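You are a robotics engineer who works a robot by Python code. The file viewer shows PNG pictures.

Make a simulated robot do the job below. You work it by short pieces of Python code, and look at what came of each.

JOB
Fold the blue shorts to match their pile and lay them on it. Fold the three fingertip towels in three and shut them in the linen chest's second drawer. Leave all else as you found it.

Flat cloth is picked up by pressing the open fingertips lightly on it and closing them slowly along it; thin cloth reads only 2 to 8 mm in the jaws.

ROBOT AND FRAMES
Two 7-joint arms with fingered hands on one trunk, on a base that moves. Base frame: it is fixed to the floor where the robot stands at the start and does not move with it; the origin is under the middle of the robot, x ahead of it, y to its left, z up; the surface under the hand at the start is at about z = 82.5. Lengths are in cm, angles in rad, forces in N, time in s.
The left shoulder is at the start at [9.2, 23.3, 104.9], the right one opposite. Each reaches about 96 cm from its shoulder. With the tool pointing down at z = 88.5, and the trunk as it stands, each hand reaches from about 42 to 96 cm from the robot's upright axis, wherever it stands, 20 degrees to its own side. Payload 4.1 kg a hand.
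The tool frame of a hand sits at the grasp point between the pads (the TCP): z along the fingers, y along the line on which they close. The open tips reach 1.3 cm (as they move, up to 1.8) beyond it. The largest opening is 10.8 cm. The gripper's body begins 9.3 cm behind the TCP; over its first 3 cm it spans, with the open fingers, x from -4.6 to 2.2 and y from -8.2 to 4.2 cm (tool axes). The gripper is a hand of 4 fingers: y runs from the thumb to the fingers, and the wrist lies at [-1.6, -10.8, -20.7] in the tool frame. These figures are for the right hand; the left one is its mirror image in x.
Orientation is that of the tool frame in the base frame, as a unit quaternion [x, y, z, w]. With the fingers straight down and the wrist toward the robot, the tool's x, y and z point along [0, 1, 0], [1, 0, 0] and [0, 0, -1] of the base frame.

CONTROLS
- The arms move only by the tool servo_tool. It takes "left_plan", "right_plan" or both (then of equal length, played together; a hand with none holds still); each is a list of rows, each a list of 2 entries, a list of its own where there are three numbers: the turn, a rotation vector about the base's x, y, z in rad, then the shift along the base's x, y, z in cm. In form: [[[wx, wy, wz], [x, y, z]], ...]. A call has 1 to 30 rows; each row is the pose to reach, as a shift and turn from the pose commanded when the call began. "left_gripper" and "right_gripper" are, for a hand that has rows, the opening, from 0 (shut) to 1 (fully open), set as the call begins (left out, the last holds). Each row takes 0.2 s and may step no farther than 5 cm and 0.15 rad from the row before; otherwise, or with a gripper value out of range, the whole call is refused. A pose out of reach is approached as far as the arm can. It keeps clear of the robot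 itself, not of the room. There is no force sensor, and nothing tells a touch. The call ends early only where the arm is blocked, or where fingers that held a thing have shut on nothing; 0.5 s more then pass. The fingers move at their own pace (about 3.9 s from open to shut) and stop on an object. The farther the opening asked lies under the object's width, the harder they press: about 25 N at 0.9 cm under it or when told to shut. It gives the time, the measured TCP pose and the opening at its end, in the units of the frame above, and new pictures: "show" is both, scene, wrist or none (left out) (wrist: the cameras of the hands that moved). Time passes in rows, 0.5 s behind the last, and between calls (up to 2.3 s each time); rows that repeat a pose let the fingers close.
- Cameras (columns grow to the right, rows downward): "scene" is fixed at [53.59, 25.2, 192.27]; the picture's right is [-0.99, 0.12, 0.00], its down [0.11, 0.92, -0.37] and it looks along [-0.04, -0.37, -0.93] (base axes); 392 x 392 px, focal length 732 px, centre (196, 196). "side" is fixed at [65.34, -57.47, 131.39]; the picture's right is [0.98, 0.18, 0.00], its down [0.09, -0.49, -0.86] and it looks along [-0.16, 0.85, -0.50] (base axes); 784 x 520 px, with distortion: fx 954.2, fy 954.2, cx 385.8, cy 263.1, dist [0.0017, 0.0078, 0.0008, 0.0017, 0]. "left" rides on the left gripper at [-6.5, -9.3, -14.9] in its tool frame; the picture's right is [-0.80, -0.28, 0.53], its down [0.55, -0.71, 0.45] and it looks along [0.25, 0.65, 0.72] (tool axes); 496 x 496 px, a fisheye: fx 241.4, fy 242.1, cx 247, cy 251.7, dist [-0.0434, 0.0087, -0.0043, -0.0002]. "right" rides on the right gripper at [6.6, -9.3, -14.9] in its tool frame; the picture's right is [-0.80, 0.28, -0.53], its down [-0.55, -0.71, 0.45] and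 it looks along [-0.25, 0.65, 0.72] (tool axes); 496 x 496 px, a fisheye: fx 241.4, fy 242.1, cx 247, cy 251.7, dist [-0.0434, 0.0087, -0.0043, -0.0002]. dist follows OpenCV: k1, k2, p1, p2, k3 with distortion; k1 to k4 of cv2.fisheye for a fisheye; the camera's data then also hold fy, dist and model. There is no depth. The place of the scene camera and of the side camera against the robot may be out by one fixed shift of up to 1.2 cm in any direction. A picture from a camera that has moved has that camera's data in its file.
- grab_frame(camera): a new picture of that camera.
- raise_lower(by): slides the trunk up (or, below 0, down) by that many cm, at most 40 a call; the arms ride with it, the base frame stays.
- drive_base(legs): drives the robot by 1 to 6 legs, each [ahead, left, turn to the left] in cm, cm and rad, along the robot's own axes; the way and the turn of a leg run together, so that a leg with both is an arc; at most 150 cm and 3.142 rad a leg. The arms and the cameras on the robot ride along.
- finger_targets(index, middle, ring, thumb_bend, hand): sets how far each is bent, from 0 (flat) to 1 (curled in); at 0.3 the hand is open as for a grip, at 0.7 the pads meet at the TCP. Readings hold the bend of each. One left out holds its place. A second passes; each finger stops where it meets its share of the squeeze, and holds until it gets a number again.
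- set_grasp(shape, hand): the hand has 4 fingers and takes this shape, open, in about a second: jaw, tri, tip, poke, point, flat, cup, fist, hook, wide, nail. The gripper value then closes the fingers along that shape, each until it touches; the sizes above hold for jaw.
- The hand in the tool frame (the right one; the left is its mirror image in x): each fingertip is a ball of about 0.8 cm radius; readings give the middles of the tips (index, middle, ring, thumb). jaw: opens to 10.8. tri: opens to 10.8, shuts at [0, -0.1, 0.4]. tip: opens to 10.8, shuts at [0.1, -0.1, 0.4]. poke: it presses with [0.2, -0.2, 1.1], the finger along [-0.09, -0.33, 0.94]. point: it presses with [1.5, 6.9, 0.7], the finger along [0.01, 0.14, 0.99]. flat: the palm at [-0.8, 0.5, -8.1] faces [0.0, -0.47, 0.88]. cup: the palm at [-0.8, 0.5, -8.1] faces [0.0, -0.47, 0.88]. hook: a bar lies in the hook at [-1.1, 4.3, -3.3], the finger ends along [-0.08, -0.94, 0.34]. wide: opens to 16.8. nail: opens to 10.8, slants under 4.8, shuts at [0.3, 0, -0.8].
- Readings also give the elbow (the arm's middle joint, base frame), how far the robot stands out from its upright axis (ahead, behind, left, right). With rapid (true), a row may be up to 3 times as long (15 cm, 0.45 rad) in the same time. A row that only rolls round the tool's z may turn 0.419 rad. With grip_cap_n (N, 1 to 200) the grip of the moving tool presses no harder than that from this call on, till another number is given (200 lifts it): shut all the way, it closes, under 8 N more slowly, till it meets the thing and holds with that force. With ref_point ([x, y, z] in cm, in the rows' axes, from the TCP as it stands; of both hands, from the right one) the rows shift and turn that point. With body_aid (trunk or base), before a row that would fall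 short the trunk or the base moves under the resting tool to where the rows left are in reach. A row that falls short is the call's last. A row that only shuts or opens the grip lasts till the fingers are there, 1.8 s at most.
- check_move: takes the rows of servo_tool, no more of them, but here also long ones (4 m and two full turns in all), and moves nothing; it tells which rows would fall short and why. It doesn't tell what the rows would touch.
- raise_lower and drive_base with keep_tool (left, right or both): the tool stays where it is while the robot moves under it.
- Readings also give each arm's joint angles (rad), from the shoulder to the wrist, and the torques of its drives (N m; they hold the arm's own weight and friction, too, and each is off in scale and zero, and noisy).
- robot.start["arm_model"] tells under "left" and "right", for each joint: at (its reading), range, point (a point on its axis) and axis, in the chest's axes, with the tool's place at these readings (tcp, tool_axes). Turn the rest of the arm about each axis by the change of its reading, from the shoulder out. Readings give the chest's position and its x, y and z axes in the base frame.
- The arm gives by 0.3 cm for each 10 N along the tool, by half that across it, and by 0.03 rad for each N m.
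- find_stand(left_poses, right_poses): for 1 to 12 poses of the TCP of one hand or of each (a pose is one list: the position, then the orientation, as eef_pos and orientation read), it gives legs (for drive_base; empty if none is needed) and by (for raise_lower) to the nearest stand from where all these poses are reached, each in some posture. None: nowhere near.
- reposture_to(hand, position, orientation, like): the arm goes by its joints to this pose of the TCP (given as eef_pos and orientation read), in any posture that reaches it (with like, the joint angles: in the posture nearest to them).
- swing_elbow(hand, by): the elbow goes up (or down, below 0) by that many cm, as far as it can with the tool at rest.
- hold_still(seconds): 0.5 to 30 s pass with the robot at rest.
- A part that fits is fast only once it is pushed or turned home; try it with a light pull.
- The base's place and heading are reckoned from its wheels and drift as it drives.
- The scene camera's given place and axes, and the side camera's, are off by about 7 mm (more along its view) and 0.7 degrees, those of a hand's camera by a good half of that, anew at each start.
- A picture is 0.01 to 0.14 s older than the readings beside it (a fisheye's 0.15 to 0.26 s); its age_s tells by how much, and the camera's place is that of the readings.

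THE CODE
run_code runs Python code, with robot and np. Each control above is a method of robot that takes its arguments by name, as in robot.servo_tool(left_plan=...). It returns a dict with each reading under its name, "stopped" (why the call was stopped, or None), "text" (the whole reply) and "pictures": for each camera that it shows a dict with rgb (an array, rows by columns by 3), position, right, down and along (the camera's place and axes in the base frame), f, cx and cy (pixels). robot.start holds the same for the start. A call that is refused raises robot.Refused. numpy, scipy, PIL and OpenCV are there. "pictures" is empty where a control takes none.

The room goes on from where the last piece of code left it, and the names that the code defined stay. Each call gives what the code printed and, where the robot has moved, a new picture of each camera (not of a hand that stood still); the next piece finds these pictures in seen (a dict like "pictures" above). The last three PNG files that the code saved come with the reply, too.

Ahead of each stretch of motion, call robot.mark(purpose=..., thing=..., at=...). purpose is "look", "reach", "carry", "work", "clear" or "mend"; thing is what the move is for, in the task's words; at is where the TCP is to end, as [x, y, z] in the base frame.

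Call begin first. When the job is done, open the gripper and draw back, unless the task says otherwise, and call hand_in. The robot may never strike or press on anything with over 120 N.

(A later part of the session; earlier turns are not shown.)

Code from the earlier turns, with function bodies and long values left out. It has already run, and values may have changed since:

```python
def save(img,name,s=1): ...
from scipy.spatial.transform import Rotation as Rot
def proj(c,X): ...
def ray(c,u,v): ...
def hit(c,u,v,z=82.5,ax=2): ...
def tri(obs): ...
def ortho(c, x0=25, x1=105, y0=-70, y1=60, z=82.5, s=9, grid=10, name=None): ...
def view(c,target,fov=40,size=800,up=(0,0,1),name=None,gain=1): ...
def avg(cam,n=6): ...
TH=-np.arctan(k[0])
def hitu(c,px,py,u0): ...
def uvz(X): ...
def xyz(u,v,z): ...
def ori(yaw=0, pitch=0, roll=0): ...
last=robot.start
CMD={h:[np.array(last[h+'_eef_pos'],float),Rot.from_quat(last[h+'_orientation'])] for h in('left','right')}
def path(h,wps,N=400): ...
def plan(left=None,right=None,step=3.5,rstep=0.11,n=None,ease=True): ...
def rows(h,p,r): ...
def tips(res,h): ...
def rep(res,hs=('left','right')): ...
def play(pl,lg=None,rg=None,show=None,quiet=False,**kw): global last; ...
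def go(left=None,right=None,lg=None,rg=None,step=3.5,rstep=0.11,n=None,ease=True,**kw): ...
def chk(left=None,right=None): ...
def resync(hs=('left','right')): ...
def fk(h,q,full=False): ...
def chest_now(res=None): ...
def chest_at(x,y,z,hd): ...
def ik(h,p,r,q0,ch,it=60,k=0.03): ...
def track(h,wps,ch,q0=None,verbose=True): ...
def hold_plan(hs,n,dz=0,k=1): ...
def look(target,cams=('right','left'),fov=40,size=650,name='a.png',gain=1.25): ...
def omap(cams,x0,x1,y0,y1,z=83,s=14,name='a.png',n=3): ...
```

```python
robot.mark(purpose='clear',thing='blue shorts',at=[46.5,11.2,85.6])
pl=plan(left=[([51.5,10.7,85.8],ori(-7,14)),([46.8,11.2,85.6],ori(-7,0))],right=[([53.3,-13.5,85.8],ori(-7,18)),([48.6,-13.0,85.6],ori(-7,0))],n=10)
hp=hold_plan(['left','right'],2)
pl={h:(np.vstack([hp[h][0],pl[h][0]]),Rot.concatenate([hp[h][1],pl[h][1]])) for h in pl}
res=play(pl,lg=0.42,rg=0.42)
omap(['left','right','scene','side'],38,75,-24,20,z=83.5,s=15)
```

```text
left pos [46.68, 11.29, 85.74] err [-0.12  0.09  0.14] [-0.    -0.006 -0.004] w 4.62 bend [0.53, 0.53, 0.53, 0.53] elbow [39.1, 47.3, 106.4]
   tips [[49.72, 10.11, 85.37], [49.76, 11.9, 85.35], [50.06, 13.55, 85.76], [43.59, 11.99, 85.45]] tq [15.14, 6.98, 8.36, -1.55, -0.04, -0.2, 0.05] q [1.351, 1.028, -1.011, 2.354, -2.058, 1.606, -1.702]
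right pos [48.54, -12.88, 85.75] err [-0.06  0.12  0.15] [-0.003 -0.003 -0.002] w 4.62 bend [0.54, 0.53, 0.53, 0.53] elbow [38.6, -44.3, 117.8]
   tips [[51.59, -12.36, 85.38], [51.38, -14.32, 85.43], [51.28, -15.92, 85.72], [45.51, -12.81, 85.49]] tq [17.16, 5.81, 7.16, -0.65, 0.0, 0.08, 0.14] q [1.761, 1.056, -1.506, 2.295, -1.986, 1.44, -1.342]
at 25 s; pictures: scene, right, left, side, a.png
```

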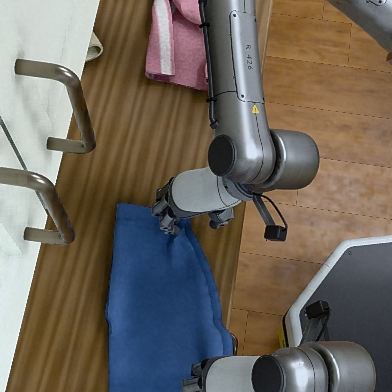

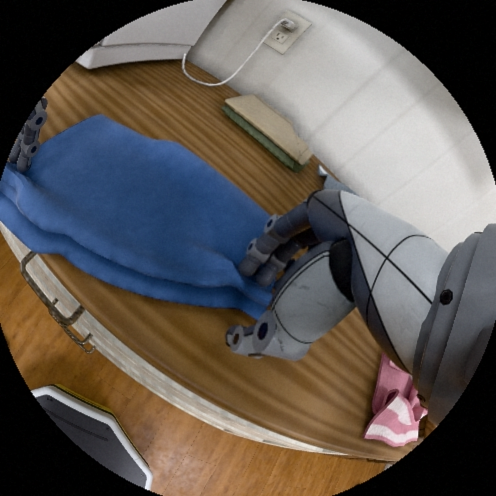

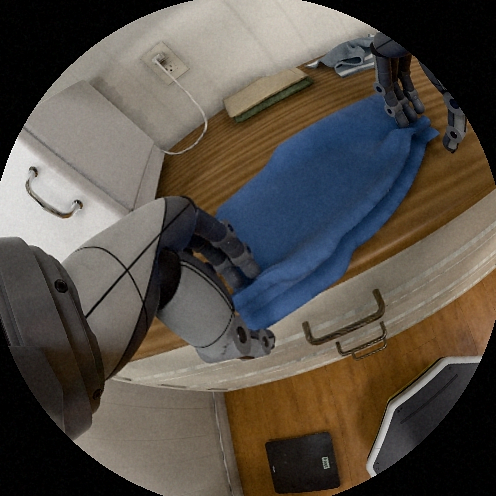

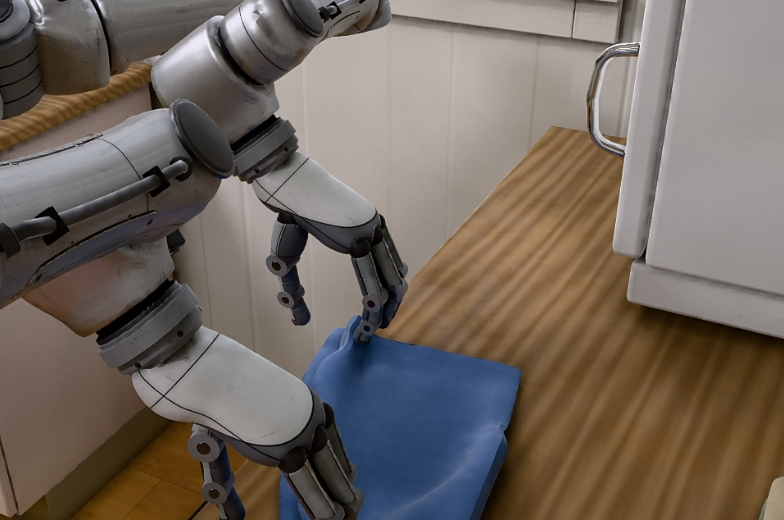

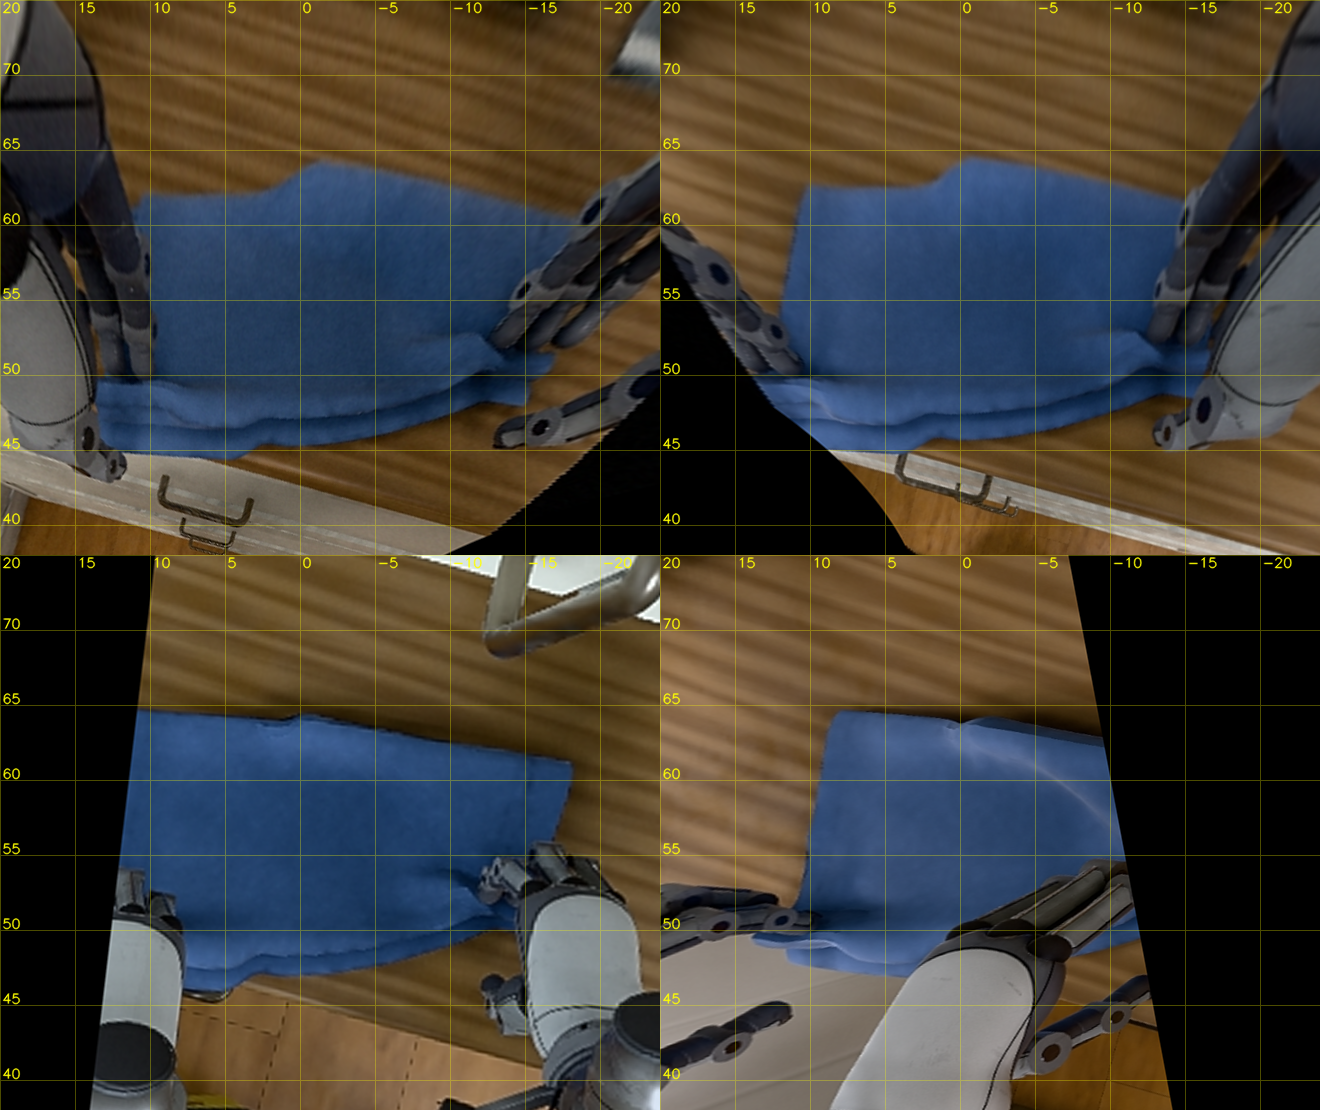

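```python
ch=chest_now()
def sweep(h,p,yaws,pitch=0,ch=None,q0=None):
    ch=ch or chest_now()
    q=np.array(q0 if q0 is not None else last[h+'_joint angles'])
    for y in yaws:
        q,err,marg,pts=ik(h,p,ori(y,pitch),q,ch,60)
        print('  ',h,y,'err %.1f'%err,'marg %.2f j%d'%(marg.min(),marg.argmin()+1),q.round(2),'elb',pts[3].round(0),'wr',pts[5].round(0))
sweep('left',[54,0.5,84],[-7,-30,-50,-70,-85,-97,-110])
sweep('right',[54,0.5,84],[-7,-30,-50,-70,-85,-97,-110])
sweep('right',[54,-14,84],[-7,30,50,70,83,100])
for h in('left','right'):
    print(h); track(h,[([70,-5,104],ori(-14,10)),([82,-10,104],ori(-14,30)),([92,-12,102],ori(-14,40)),([87,-11,92],ori(-14,40)),([83,-10,87],ori(-14,30)),([78,-9,87],ori(-14,0))],ch)
```

```text
left -7 err 0.0 marg 0.54 j4 [ 1.84  0.75 -1.62  1.98 -1.99  1.2  -1.51] elb [ 44.  34. 118.] wr [ 43.   3. 105.]
   left -30 err 0.0 marg 0.54 j4 [ 1.76  0.86 -1.57  1.97 -1.95  0.95 -1.99] elb [ 43.  38. 116.] wr [ 45.   7. 105.]
   left -50 err 0.0 marg 0.46 j7 [ 1.71  0.92 -1.6   1.9  -1.71  0.72 -2.54] elb [ 42.  41. 115.] wr [ 48.  10. 105.]
   left -70 err 7.7 marg 0.03 j7 [ 1.33  0.87 -1.15  1.79 -1.56  0.97 -2.97] elb [ 42.  43. 103.] wr [ 52.  11. 105.]
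   left -85 err 20.5 marg 0.03 j7 [ 1.14  0.71 -0.84  1.66 -1.55  1.26 -2.97] elb [43. 40. 95.] wr [ 55.  11. 105.]
   left -97 err 29.1 marg 0.03 j7 [ 1.09  0.59 -0.71  1.55 -1.54  1.44 -2.97] elb [43. 37. 92.] wr [ 58.  10. 105.]
   left -110 err 37.6 marg 0.03 j7 [ 1.09  0.48 -0.65  1.41 -1.52  1.61 -2.97] elb [44. 33. 91.] wr [ 61.   9. 105.]
   right -7 err 0.0 marg 0.60 j4 [ 1.94  0.65 -1.7   1.92 -1.91  1.29 -1.26] elb [ 44. -29. 121.] wr [ 43.   0. 105.]
   right -30 err 0.0 marg 0.60 j6 [ 2.02  0.52 -1.8   1.79 -1.72  1.4  -0.95] elb [ 43. -23. 123.] wr [ 44.   5. 105.]
   right -50 err 0.0 marg 0.52 j6 [ 2.06  0.44 -1.86  1.66 -1.53  1.49 -0.74] elb [ 43. -20. 123.] wr [ 46.   8. 105.]
   right -70 err 0.0 marg 0.43 j6 [ 2.06  0.37 -1.92  1.52 -1.34  1.57 -0.56] elb [ 43. -18. 122.] wr [ 49.  10. 105.]
   right -85 err 0.0 marg 0.37 j6 [ 2.05  0.34 -1.95  1.41 -1.2   1.64 -0.42] elb [ 44. -17. 121.] wr [ 51.  11. 105.]
   right -97 err 0.0 marg 0.32 j6 [ 2.02  0.32 -1.97  1.33 -1.09  1.68 -0.3 ] elb [ 44. -16. 120.] wr [ 54.  11. 105.]
   right -110 err 0.0 marg 0.28 j6 [ 1.99  0.32 -1.98  1.26 -0.99  1.73 -0.16] elb [ 44. -17. 119.] wr [ 56.  11. 105.]
   right -7 err 0.0 marg 0.38 j4 [ 1.75  1.07 -1.6   2.13 -2.02  1.29 -1.47] elb [ 38. -45. 117.] wr [ 43. -14. 105.]
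   right 30 err 0.0 marg 0.44 j4 [ 1.62  1.24 -1.55  2.08 -1.86  0.84 -2.31] elb [ 34. -51. 115.] wr [ 45. -21. 105.]
   right 50 err 0.0 marg 0.04 j7 [ 1.37  1.25 -1.31  1.97 -1.59  0.81 -2.96] elb [ 33. -53. 109.] wr [ 48. -23. 105.]
   right 70 err 17.8 marg 0.03 j7 [ 0.93  1.   -0.67  1.82 -1.54  1.25 -2.97] elb [ 35. -51.  95.] wr [ 52. -25. 105.]
   right 83 err 26.9 marg 0.03 j7 [ 0.88  0.85 -0.51  1.71 -1.53  1.47 -2.97] elb [ 36. -47.  90.] wr [ 55. -24. 105.]
   right 100 err 37.1 marg 0.03 j7 [ 0.9   0.7  -0.44  1.55 -1.52  1.69 -2.97] elb [ 39. -43.  88.] wr [ 59. -23. 105.]
left
   [ 70  -5 104] err 0.0 marg 0.82 j7 q [ 1.97  0.69 -1.46  1.36 -1.74  1.1  -2.18] elb [ 43.  30. 123.]
   [ 82 -10 104] err 0.0 marg 0.85 j5 q [ 2.01  0.5  -1.68  1.08 -2.01  0.73 -1.97] elb [ 44.  23. 122.]
   [ 92 -12 102] err 0.0 marg 0.54 j4 q [ 1.9   0.25 -1.77  0.57 -2.02  0.44 -2.05] elb [ 45.  15. 115.]
   [ 87 -11  92] err 0.0 marg 0.28 j5 q [ 1.87  0.33 -1.82  1.03 -2.58  0.66 -1.39] elb [ 46.  18. 115.]
   [ 83 -10  87] err 0.0 marg 0.47 j5 q [ 1.83  0.38 -1.79  1.12 -2.39  0.69 -1.57] elb [ 46.  21. 114.]
   [78 -9 87] err 0.0 marg 0.54 j7 q [ 1.75  0.37 -1.56  0.84 -1.63  0.96 -2.46] elb [ 47.  21. 112.]
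right
   [ 70  -5 104] err 0.0 marg 0.68 j6 q [ 2.08  0.78 -1.63  1.44 -1.78  1.33 -1.77] elb [ 40. -32. 126.]
   [ 82 -10 104] err 0.0 marg 0.70 j5 q [ 2.03  0.74 -1.75  1.32 -2.16  1.11 -1.65] elb [ 41. -31. 124.]
   [ 92 -12 102] err 0.0 marg 0.54 j5 q [ 1.95  0.58 -1.88  0.99 -2.32  0.88 -1.57] elb [ 44. -27. 120.]
   [ 87 -11  92] err 0.0 marg 0.35 j5 q [ 1.9   0.58 -1.96  1.28 -2.51  1.04 -1.23] elb [ 45. -27. 118.]
   [ 83 -10  87] err 0.0 marg 0.47 j5 q [ 1.85  0.61 -1.88  1.35 -2.4   1.06 -1.32] elb [ 45. -29. 117.]
   [78 -9 87] err 0.0 marg 0.89 j6 q [ 1.76  0.68 -1.65  1.15 -1.79  1.12 -1.96] elb [ 45. -32. 115.]
at 25 s; pictures: none, as the robot has not moved
```

```python
L=[([43.8,11.6,85.45],ori(-7,-6)),([43.2,12.5,89],ori(-7,-8)),([45,20,96],ori(-5,-3)),([47,29,100],ori(0,0)),([47,33,101],ori(0,0))]
Rr=[([45.4,-12.6,85.35],ori(-7,-4)),([44.5,-12.4,89],ori(-9,-4)),([47,-10,94],ori(-30,0)),([51.5,-4,95],ori(-65,0)),([54,0,93],ori(-97,0))]
r=chk(left=L,right=Rr)
```

```text
every row is in reach
left fingertips at the last pose, as now bent (base frame): [[50.0, 32.2, 100.7], [49.9, 34.0, 100.7], [50.0, 35.7, 101.1], [43.8, 33.3, 100.8]]
right fingertips at the last pose, as now bent (base frame): [[54.4, -3.1, 92.7], [52.5, -2.8, 92.7], [50.8, -2.7, 93.1], [54.0, 3.0, 92.8]]
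at 25 s; pictures: scene, side
```

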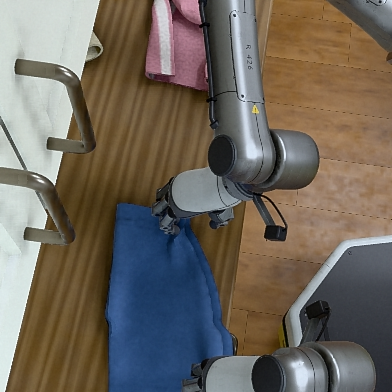

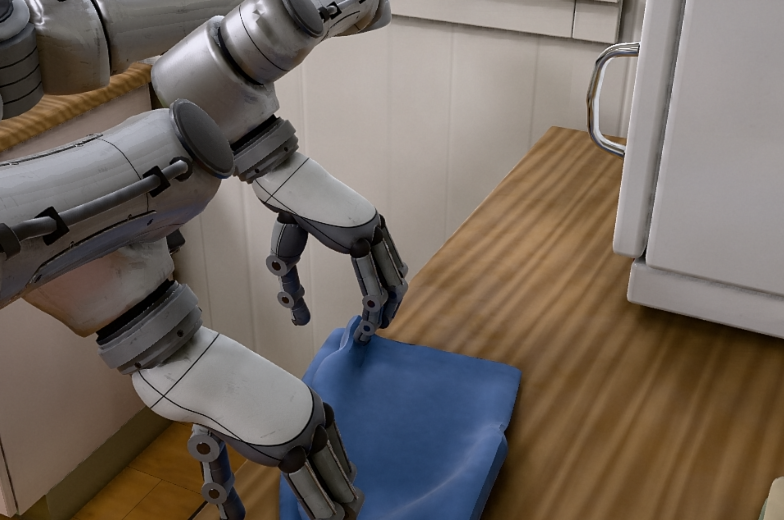

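```python
res=go(left=L[:2],right=Rr[:2],step=1.6,quiet=True)
robot.mark(purpose='reach',thing='blue shorts',at=[54,0,84.5])
res=go(left=[([45,20,96],ori(-15,-3)),([48,29,100],ori(-25,0)),([50,32,101],ori(-35,0))],right=Rr[2:],rg=0.75,rstep=0.13)
omap(['left','right','scene','side'],38,75,-24,20,z=83.5,s=15)
```

```text
left pos [49.43, 31.8, 100.87] err [-0.57 -0.2  -0.13] [-0.009  0.004  0.049] w 4.62 bend [0.53, 0.53, 0.53, 0.53] elbow [24.4, 58.6, 100.8]
   tips [[51.68, 29.44, 100.49], [52.48, 31.05, 100.45], [53.45, 32.42, 100.85], [46.92, 33.74, 100.59]] tq [12.08, 14.49, 8.14, -1.49, 0.84, -0.55, 0.11] q [0.74, 1.318, -0.002, 1.941, -1.52, 1.625, -2.997]
right pos [53.89, 0.03, 93.04] err [-0.11  0.03  0.04] [ 0.002 -0.    -0.002] w 8.01 bend [0.4, 0.4, 0.4, 0.4] elbow [41.7, -18.4, 125.3]
   tips [[54.23, -4.78, 92.72], [52.24, -4.62, 92.63], [50.6, -4.6, 92.95], [54.0, 4.83, 92.68]] tq [21.17, 11.9, 5.35, -3.21, 0.45, 0.84, 0.14] q [2.142, 0.414, -1.918, 1.347, -1.044, 1.799, -0.365]
at 31 s; pictures: scene, right, left, side, a.png
```

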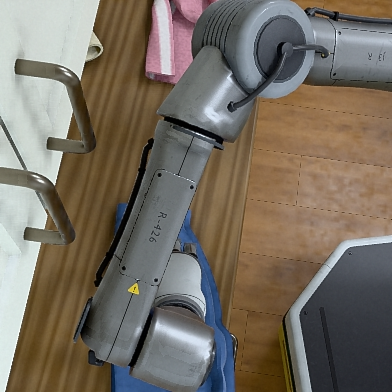

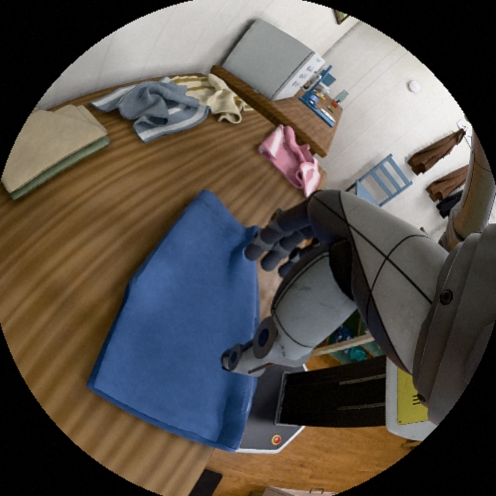

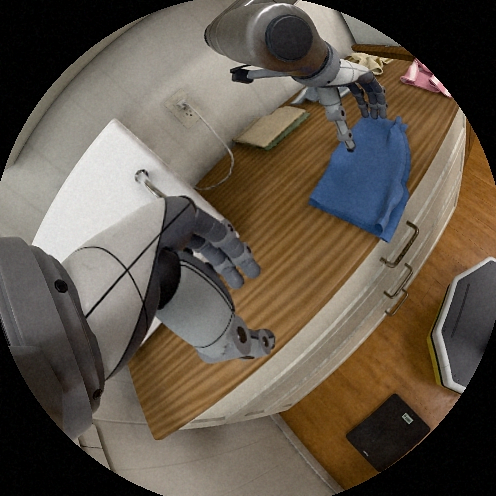

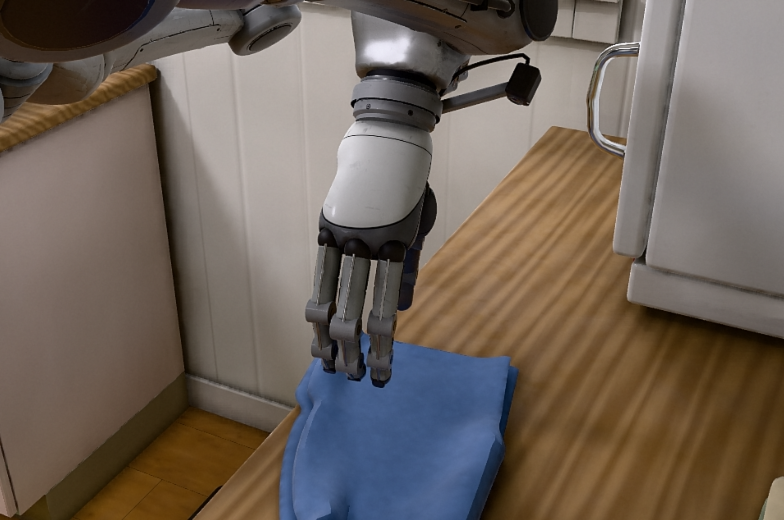

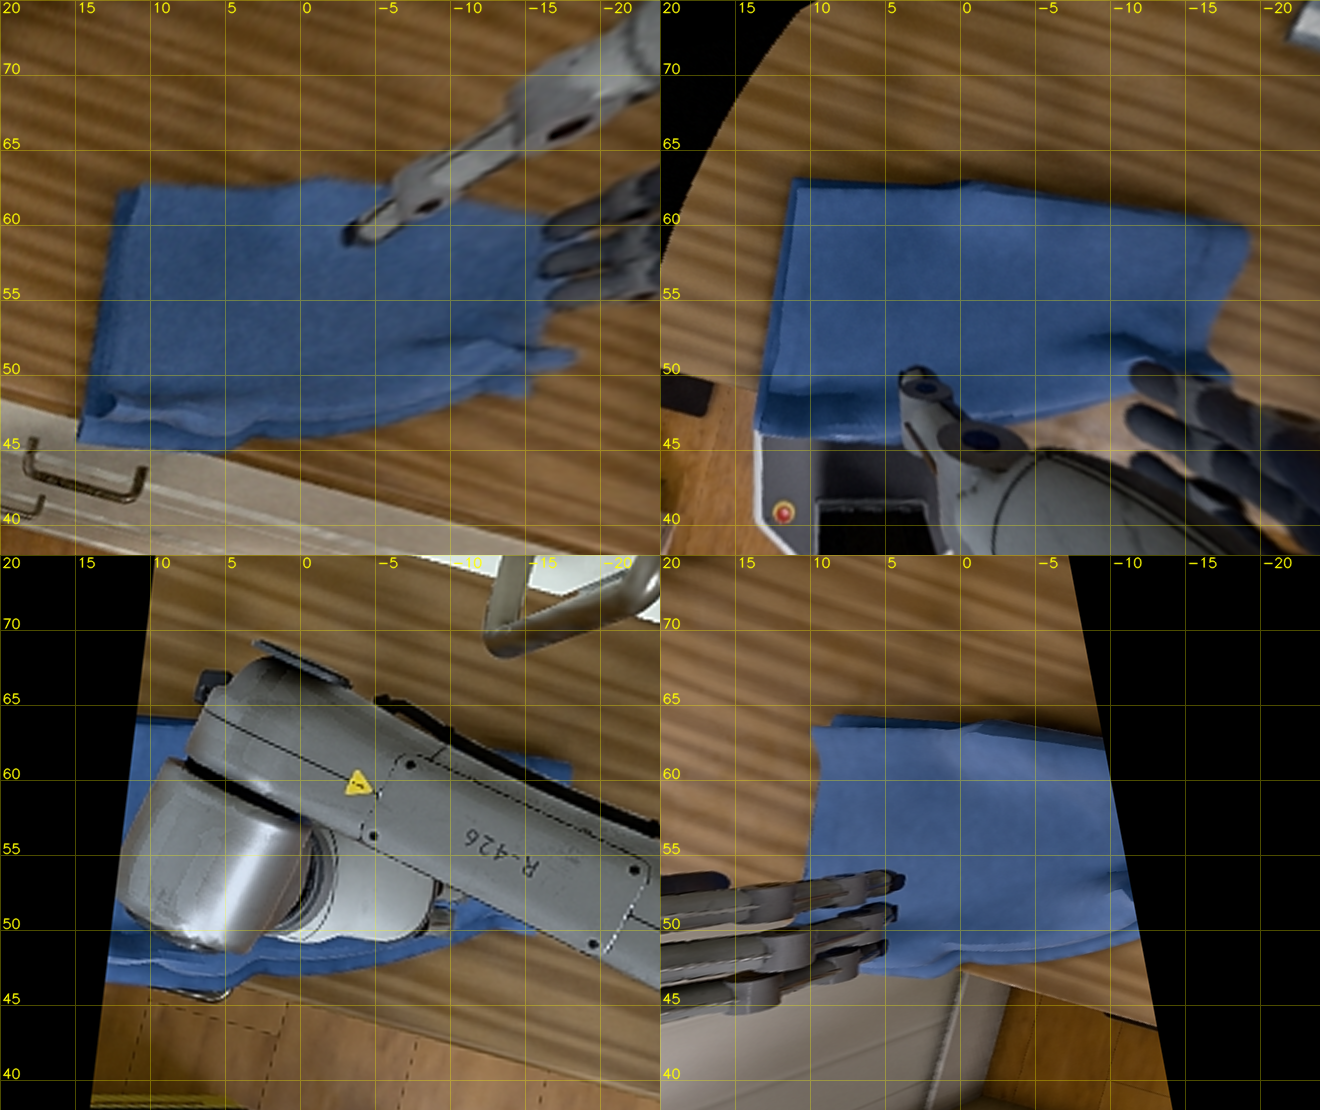

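```python
resync(['left'])
Rroom=avg('right',4); Lroom=avg('left',4)
res=go(right=[([54.9,-0.1,87],ori(-98.5,0)),([54.9,-0.1,84.0],ori(-98.5,0))],step=2.0)
save(Rroom['rgb'],'a.png',2.4)
```

```text
right pos [54.78, -0.11, 84.12] err [-0.12 -0.01  0.12] [-0.004  0.006 -0.004] w 8.01 bend [0.4, 0.4, 0.4, 0.4] elbow [44.2, -17.3, 119.9]
   tips [[54.98, -4.93, 83.83], [53.0, -4.72, 83.75], [51.36, -4.64, 84.08], [55.02, 4.69, 83.73]] tq [21.65, 11.19, 5.14, -2.06, 0.43, 0.49, 0.15] q [2.009, 0.342, -1.96, 1.323, -1.101, 1.703, -0.297]
at 33 s; pictures: scene, right, side, a.png
```

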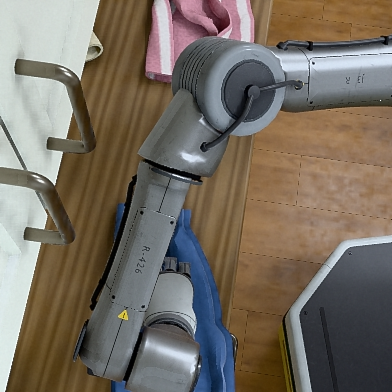

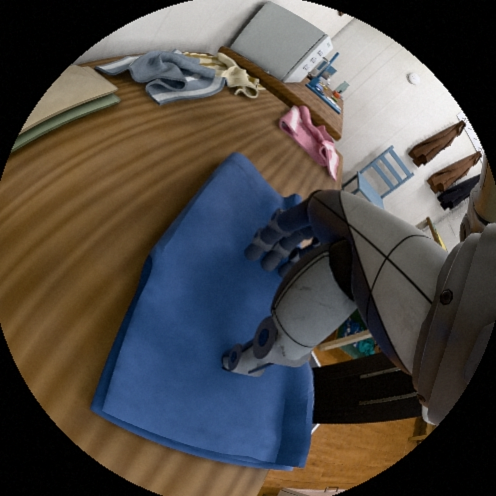

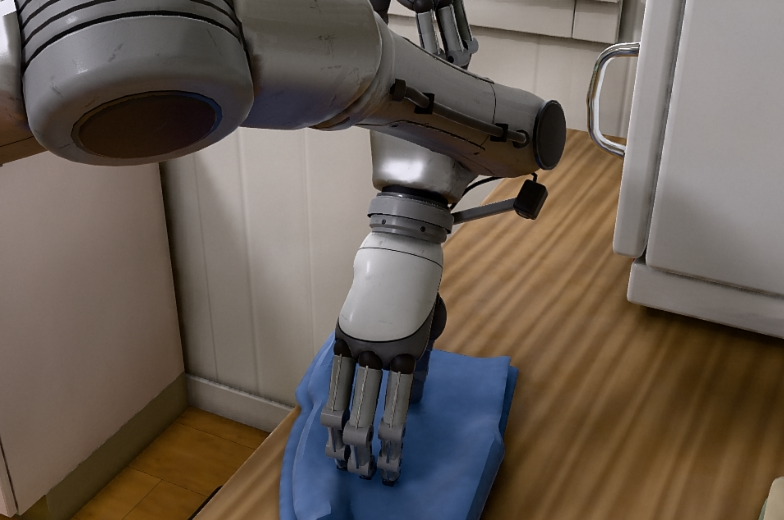

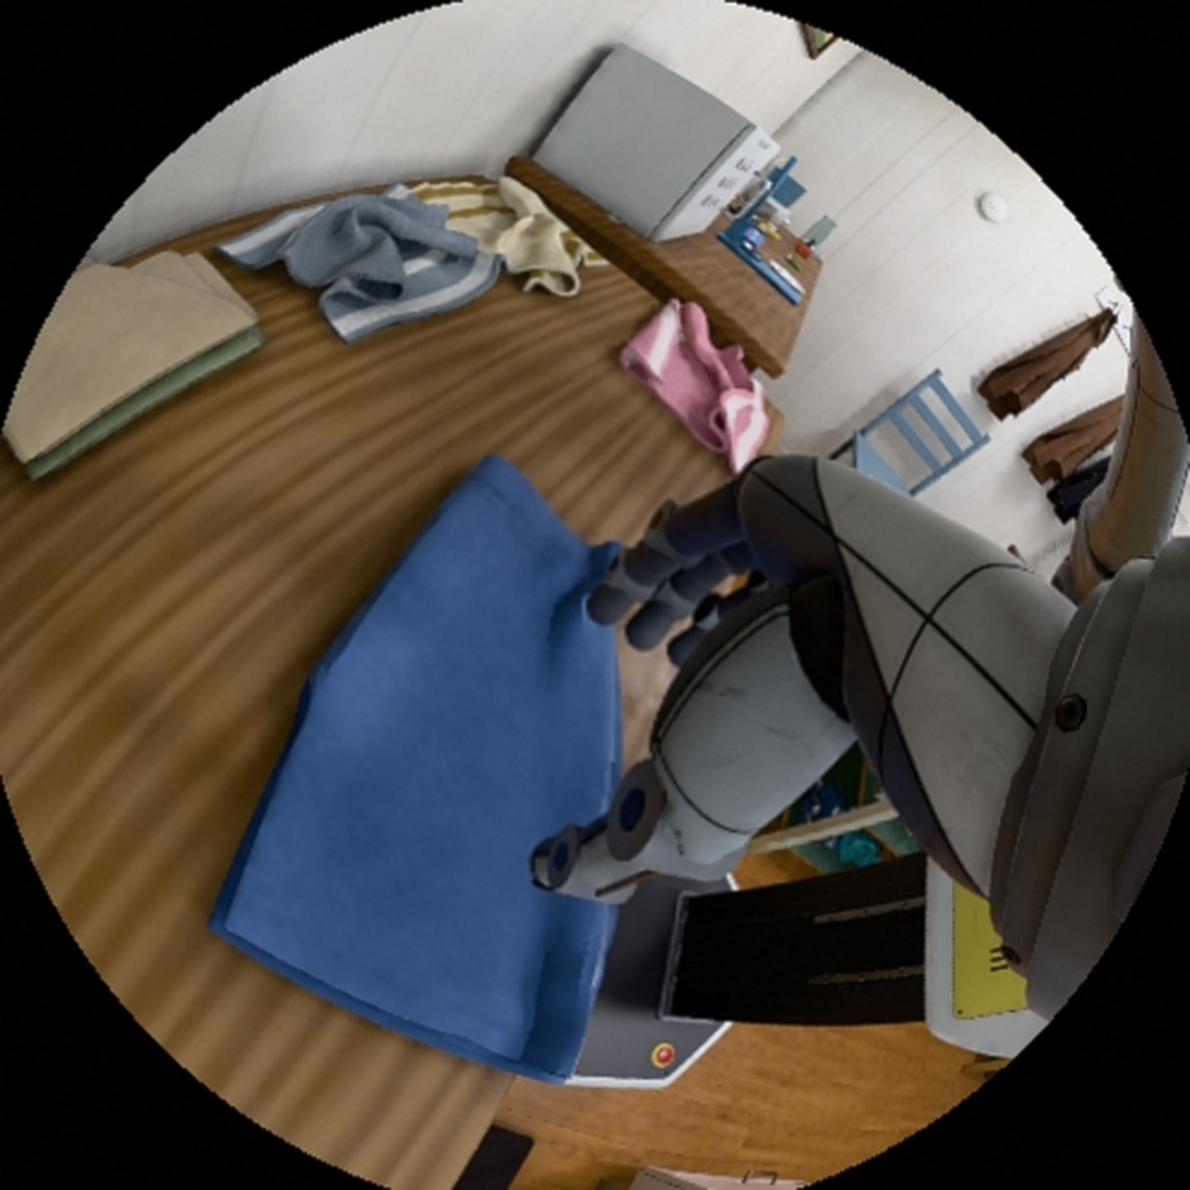

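```python
res=play(hold_plan(['right'],15,-0.33),rg=0)
look({'left':CMD['right'][0],'right':CMD['right'][0],'side':CMD['right'][0]},fov=70,size=520)
```

```text
right pos [54.74, -0.08, 84.15] err [-0.16  0.02  0.48] [ 0.     0.004 -0.002] w 0.66 bend [0.68, 0.69, 0.72, 0.62] elbow [44.3, -17.3, 119.8]
   tips [[55.53, -0.79, 83.59], [53.62, -0.81, 83.76], [52.05, 0.27, 84.24], [54.94, 2.1, 83.72]] tq [18.38, 9.46, 4.08, -1.12, 0.34, -0.23, 0.05] q [2.007, 0.344, -1.958, 1.325, -1.103, 1.7, -0.297]
at 36 s; pictures: scene, right, side, a.png
```

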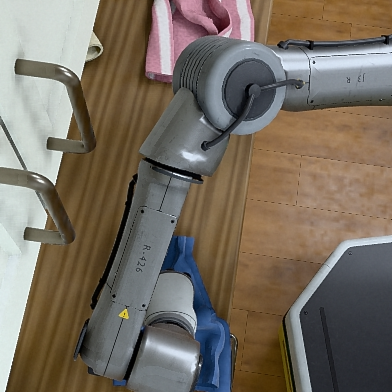

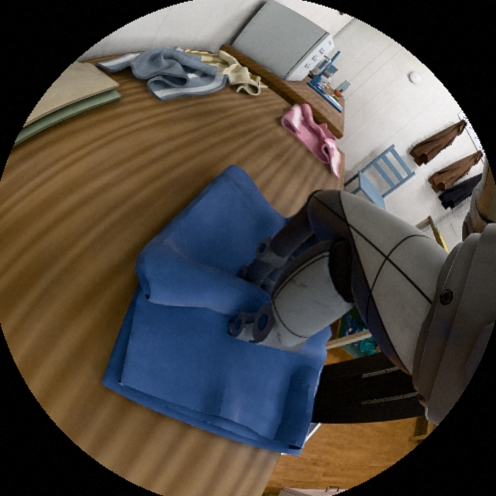

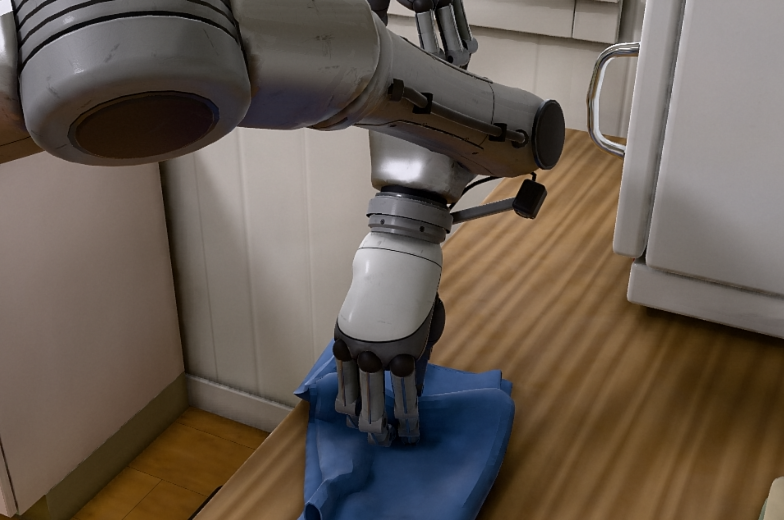

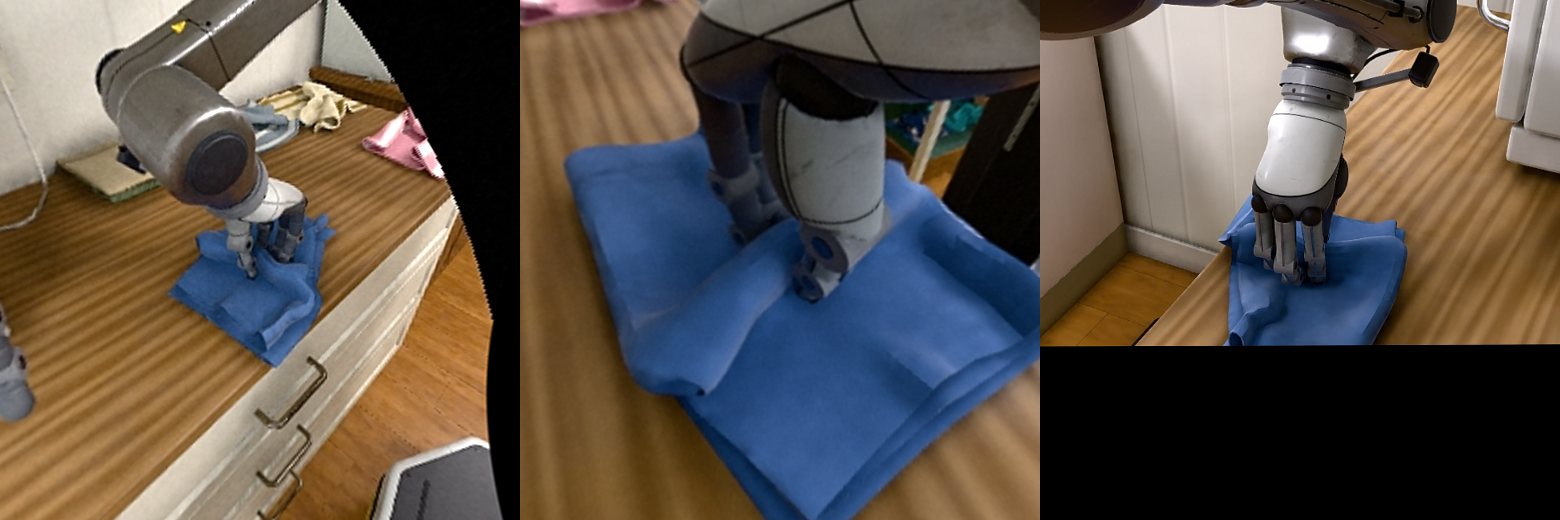

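```python
robot.mark(purpose='work',thing='blue shorts',at=[57,-4,101])
res=go(right=[([54.9,-0.3,89],ori(-98.5,0)),([55.3,-1.5,96],ori(-95,4)),([57,-4,101],ori(-80,10))],step=2.2)
look({'left':CMD['right'][0]-[0,0,7],'right':CMD['right'][0]-[0,0,7],'side':CMD['right'][0]-[0,0,7]},fov=70,size=520)
```

```text
right pos [56.89, -4.02, 101.11] err [-0.11 -0.02  0.11] [-0.005  0.003  0.   ] w 0.0 bend [0.7, 0.71, 0.72, 0.65] elbow [37.0, -17.5, 131.5]
   tips [[57.8, -4.06, 100.68], [55.52, -4.56, 100.61], [54.22, -4.42, 101.09], [56.58, -2.38, 100.42]] tq [20.61, 12.19, 3.94, -4.65, -0.09, 0.82, 0.16] q [2.344, 0.433, -2.059, 1.34, -1.15, 1.826, -0.789]
at 39 s; pictures: scene, right, side, a.png
```

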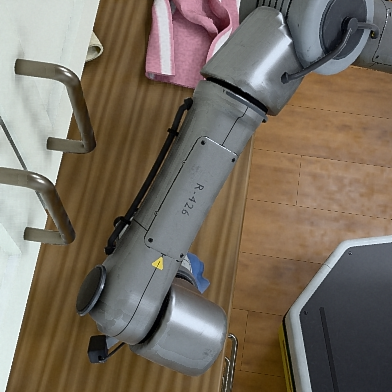

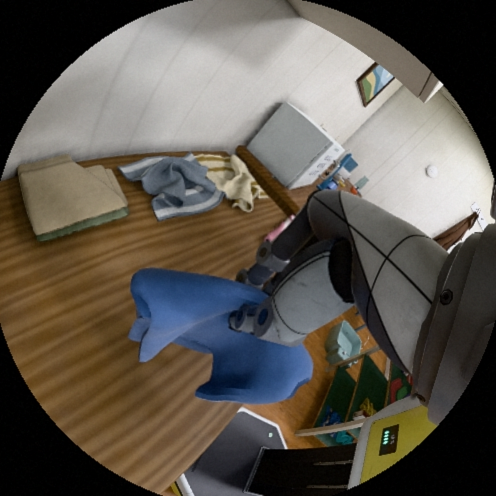

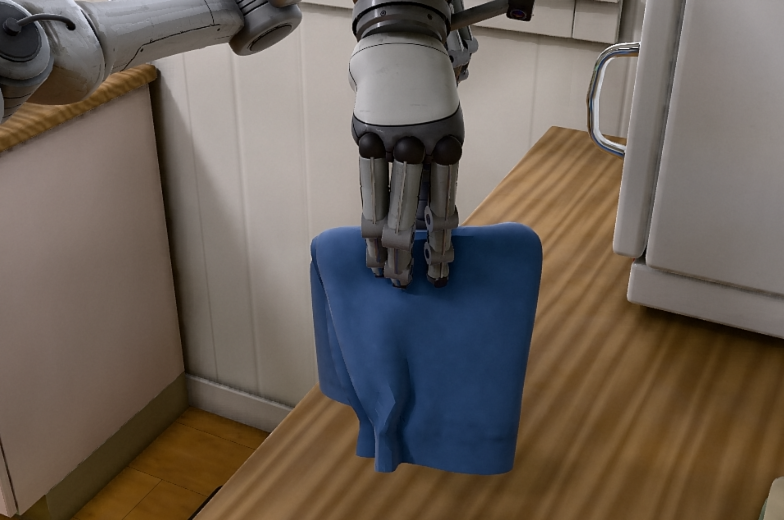

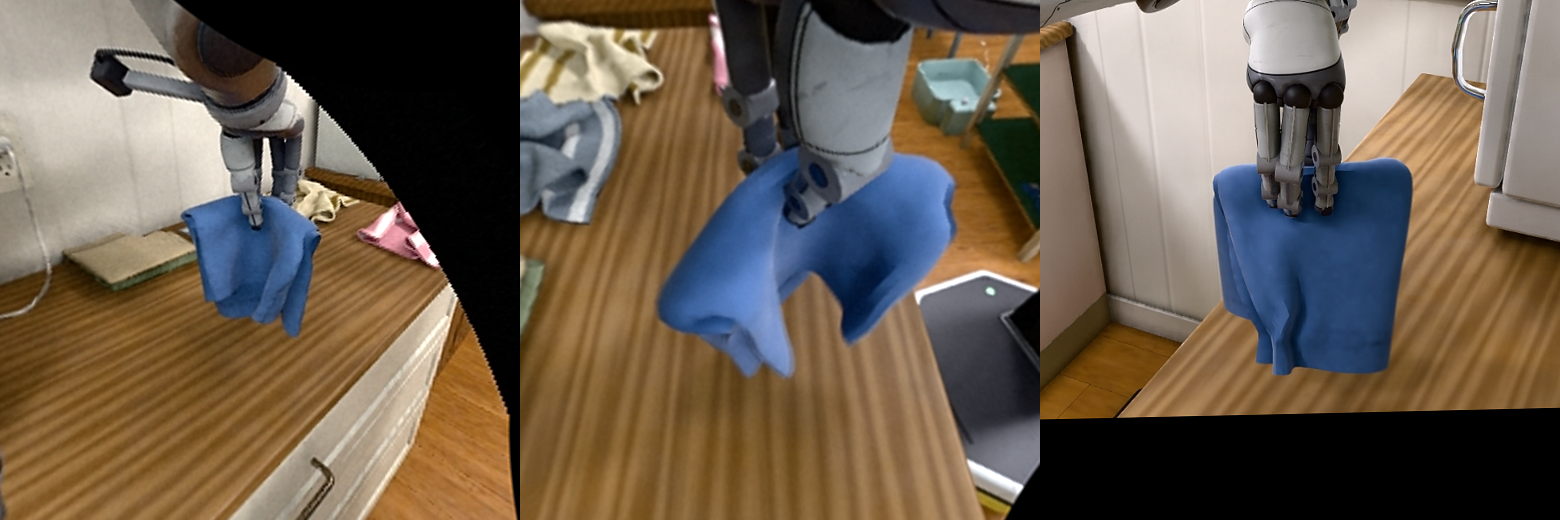

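```python
D3=avg('side',2);R3=avg('right',3);L3=avg('left',4)
T=tips(last,'right'); print(proj(D3,T).round(0))
vs=view(D3,[57,-4,94],24,700); vr=view(R3,[57,-4,92],70,700); vl=view(L3,[57,-4,94],40,700,gain=1.3)
save(np.hstack([vs['rgb'],vr['rgb']]),'a.png'); save(vl['rgb'],'b.png')
print(proj(vs,T).round(0),proj(vr,T).round(0),proj(vl,T).round(0))
n=ori(-80,0).apply([0,1,0])
for px in [(513,470),(378,472),(358,455),(440,472),(540,228),(312,240)]:
    d=ray(D3,*px); t=((CMD['right'][0]-D3['position'])@n)/(d@n); print(px,(D3['position']+t*d).round(1))
```

```text
[[423. 255.]
 [387. 257.]
 [367. 247.]
 [408. 245.]]
[[371. 207.]
 [309. 210.]
 [275. 194.]
 [346. 188.]] [[329. 231.]
 [382. 209.]
 [416. 194.]
 [376. 261.]] [[335. 214.]
 [386. 220.]
 [412. 216.]
 [341. 236.]]
(513, 470) [64.8 -2.6 82.1]
(378, 472) [54.8 -4.4 81.8]
(358, 455) [53.4 -4.6 83.5]
(440, 472) [59.4 -3.6 81.9]
(540, 228) [ 65.1  -2.6 102.6]
(312, 240) [ 50.7  -5.1 101.7]
at 41 s; pictures: a.png, b.png
```

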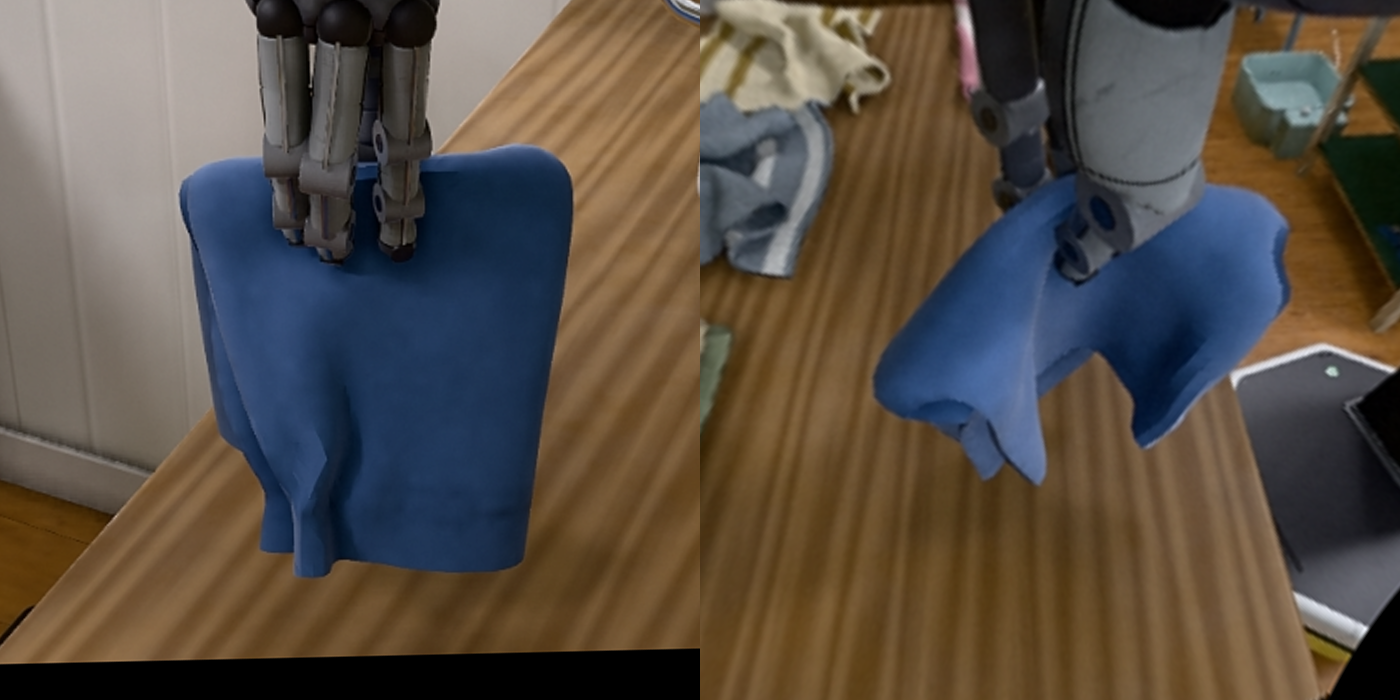

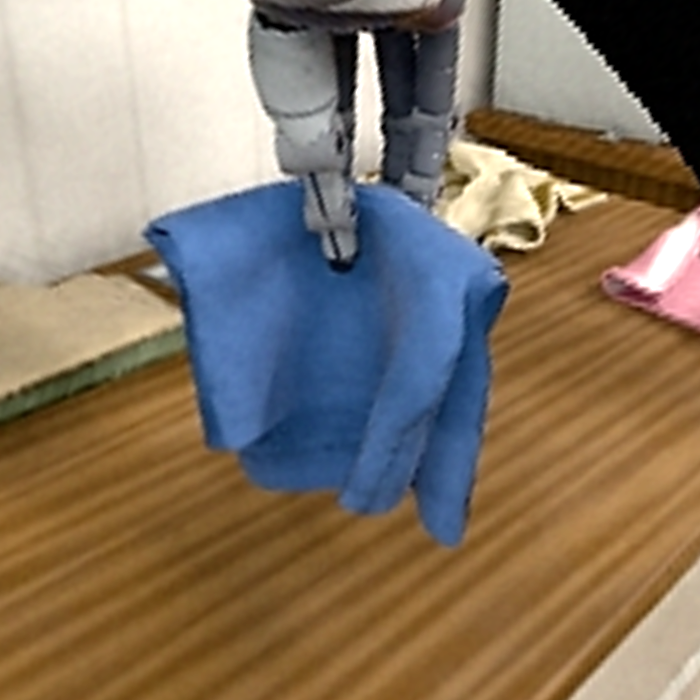

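```python
YW=np.degrees(TH)
W=[([65,-7,102.5],ori(-48,25)),(xyz(76,10.3,102),ori(-22,43)),(xyz(85,10.3,100.5),ori(YW,55))]
track('right',W+[(xyz(88,10.3,96),ori(YW,55)),(xyz(83,10.3,87),ori(YW,45))],chest_now())
r=chk(right=W+[(xyz(88,10.3,96),ori(YW,55)),(xyz(83,10.3,87),ori(YW,45))])
if 'short' not in r['text']:
    robot.mark(purpose='carry',thing='blue shorts',at=xyz(83,10.3,87).round(1).tolist())
    res=go(right=W,step=2.6,rstep=0.10)
    look({'left':xyz(88,10,92),'right':xyz(88,10,92)},fov=50,size=700)
```

```text
[ 65.  -7. 102.] err 0.0 marg 0.35 j6 q [ 2.3   0.52 -1.97  1.49 -1.7   1.65 -1.1 ] elb [ 38. -21. 131.]
   [ 76.  -8. 102.] err 0.0 marg 0.54 j5 q [ 2.16  0.61 -1.95  1.59 -2.32  1.4  -1.16] elb [ 41. -25. 128.]
   [ 85. -10. 100.] err 0.0 marg 0.20 j5 q [ 2.07  0.56 -2.09  1.45 -2.66  1.23 -0.99] elb [ 43. -25. 124.]
   [ 88. -11.  96.] err 0.0 marg 0.17 j5 q [ 1.99  0.48 -2.15  1.33 -2.7   1.17 -0.93] elb [ 45. -23. 120.]
   [ 83. -10.  87.] err 0.0 marg 0.23 j5 q [ 1.91  0.49 -2.1   1.45 -2.64  1.22 -0.93] elb [ 45. -24. 118.]
every row is in reach
right fingertips at the last pose, as now bent (base frame): [[83.5, -8.8, 86.9], [83.1, -11.1, 86.9], [82.3, -12.2, 87.0], [82.1, -9.4, 85.6]]
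right pos [84.91, -10.11, 100.57] err [-0.11  0.02  0.07] [ 0.004 -0.002  0.   ] w 0.0 bend [0.7, 0.7, 0.72, 0.66] elbow [41.4, -21.1, 126.2]
   tips [[85.56, -9.24, 100.48], [85.22, -11.66, 100.4], [84.25, -12.73, 100.49], [84.31, -9.93, 99.05]] tq [24.87, 9.85, 3.08, -5.06, -1.55, 1.18, 0.2] q [2.169, 0.473, -2.272, 1.456, -2.566, 1.175, -0.848]
at 46 s; pictures: scene, right, side, a.png
```

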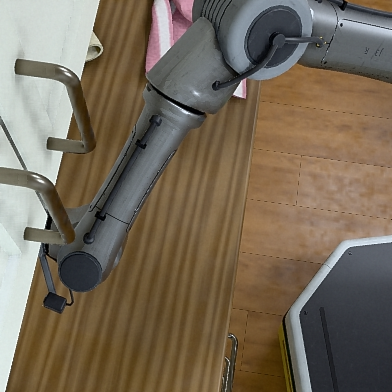

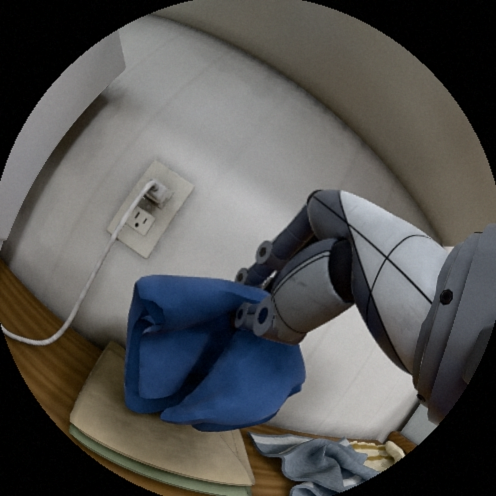

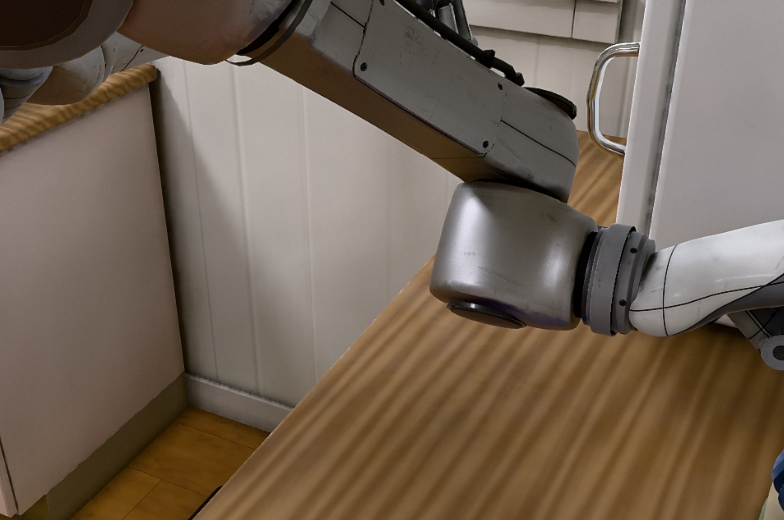

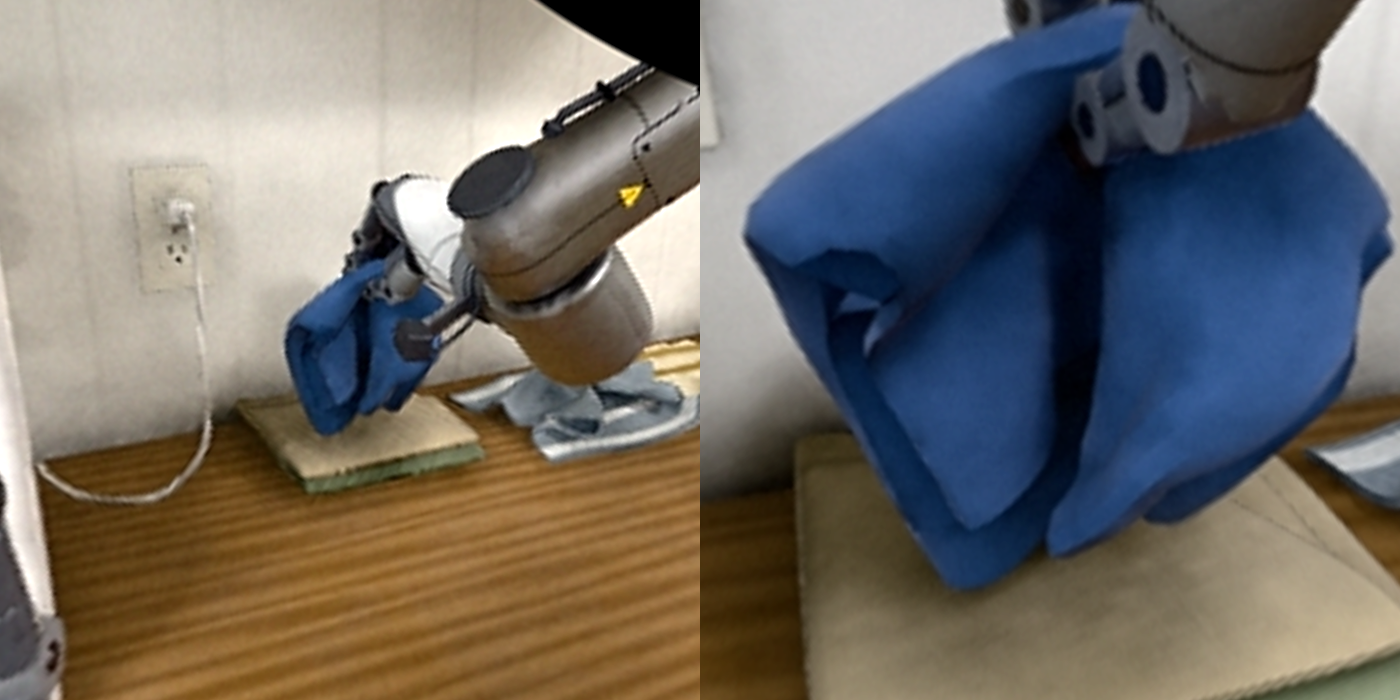

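```python
robot.mark(purpose='mend',thing='blue shorts',at=xyz(83,10.3,101.5).round(1).tolist())
W=[(xyz(83,10.3,101.5),ori(YW,0))]
track('right',W,chest_now())
res=go(right=W,rstep=0.12,rg=0,grip_cap_n=7)
look({'left':xyz(83,10,94),'right':xyz(83,10,92)},fov=55,size=700)
```

```text
[ 83. -10. 102.] err 0.0 marg 0.65 j7 q [ 1.89  0.6  -1.59  0.72 -1.59  1.23 -2.35] elb [ 45. -27. 119.]
right pos [83.01, -9.68, 101.55] err [-0.07 -0.03  0.05] [ 0.003 -0.     0.001] w 0.0 bend [0.7, 0.71, 0.72, 0.69] elbow [43.5, -26.8, 122.0]
   tips [[83.17, -8.93, 101.16], [83.11, -10.65, 101.06], [82.4, -12.29, 101.51], [81.16, -9.29, 101.04]] tq [27.78, 9.63, 5.23, -3.8, 0.34, -0.72, 0.21] q [1.993, 0.599, -1.878, 0.761, -1.34, 1.126, -2.344]
at 49 s; pictures: scene, right, side, a.png
```

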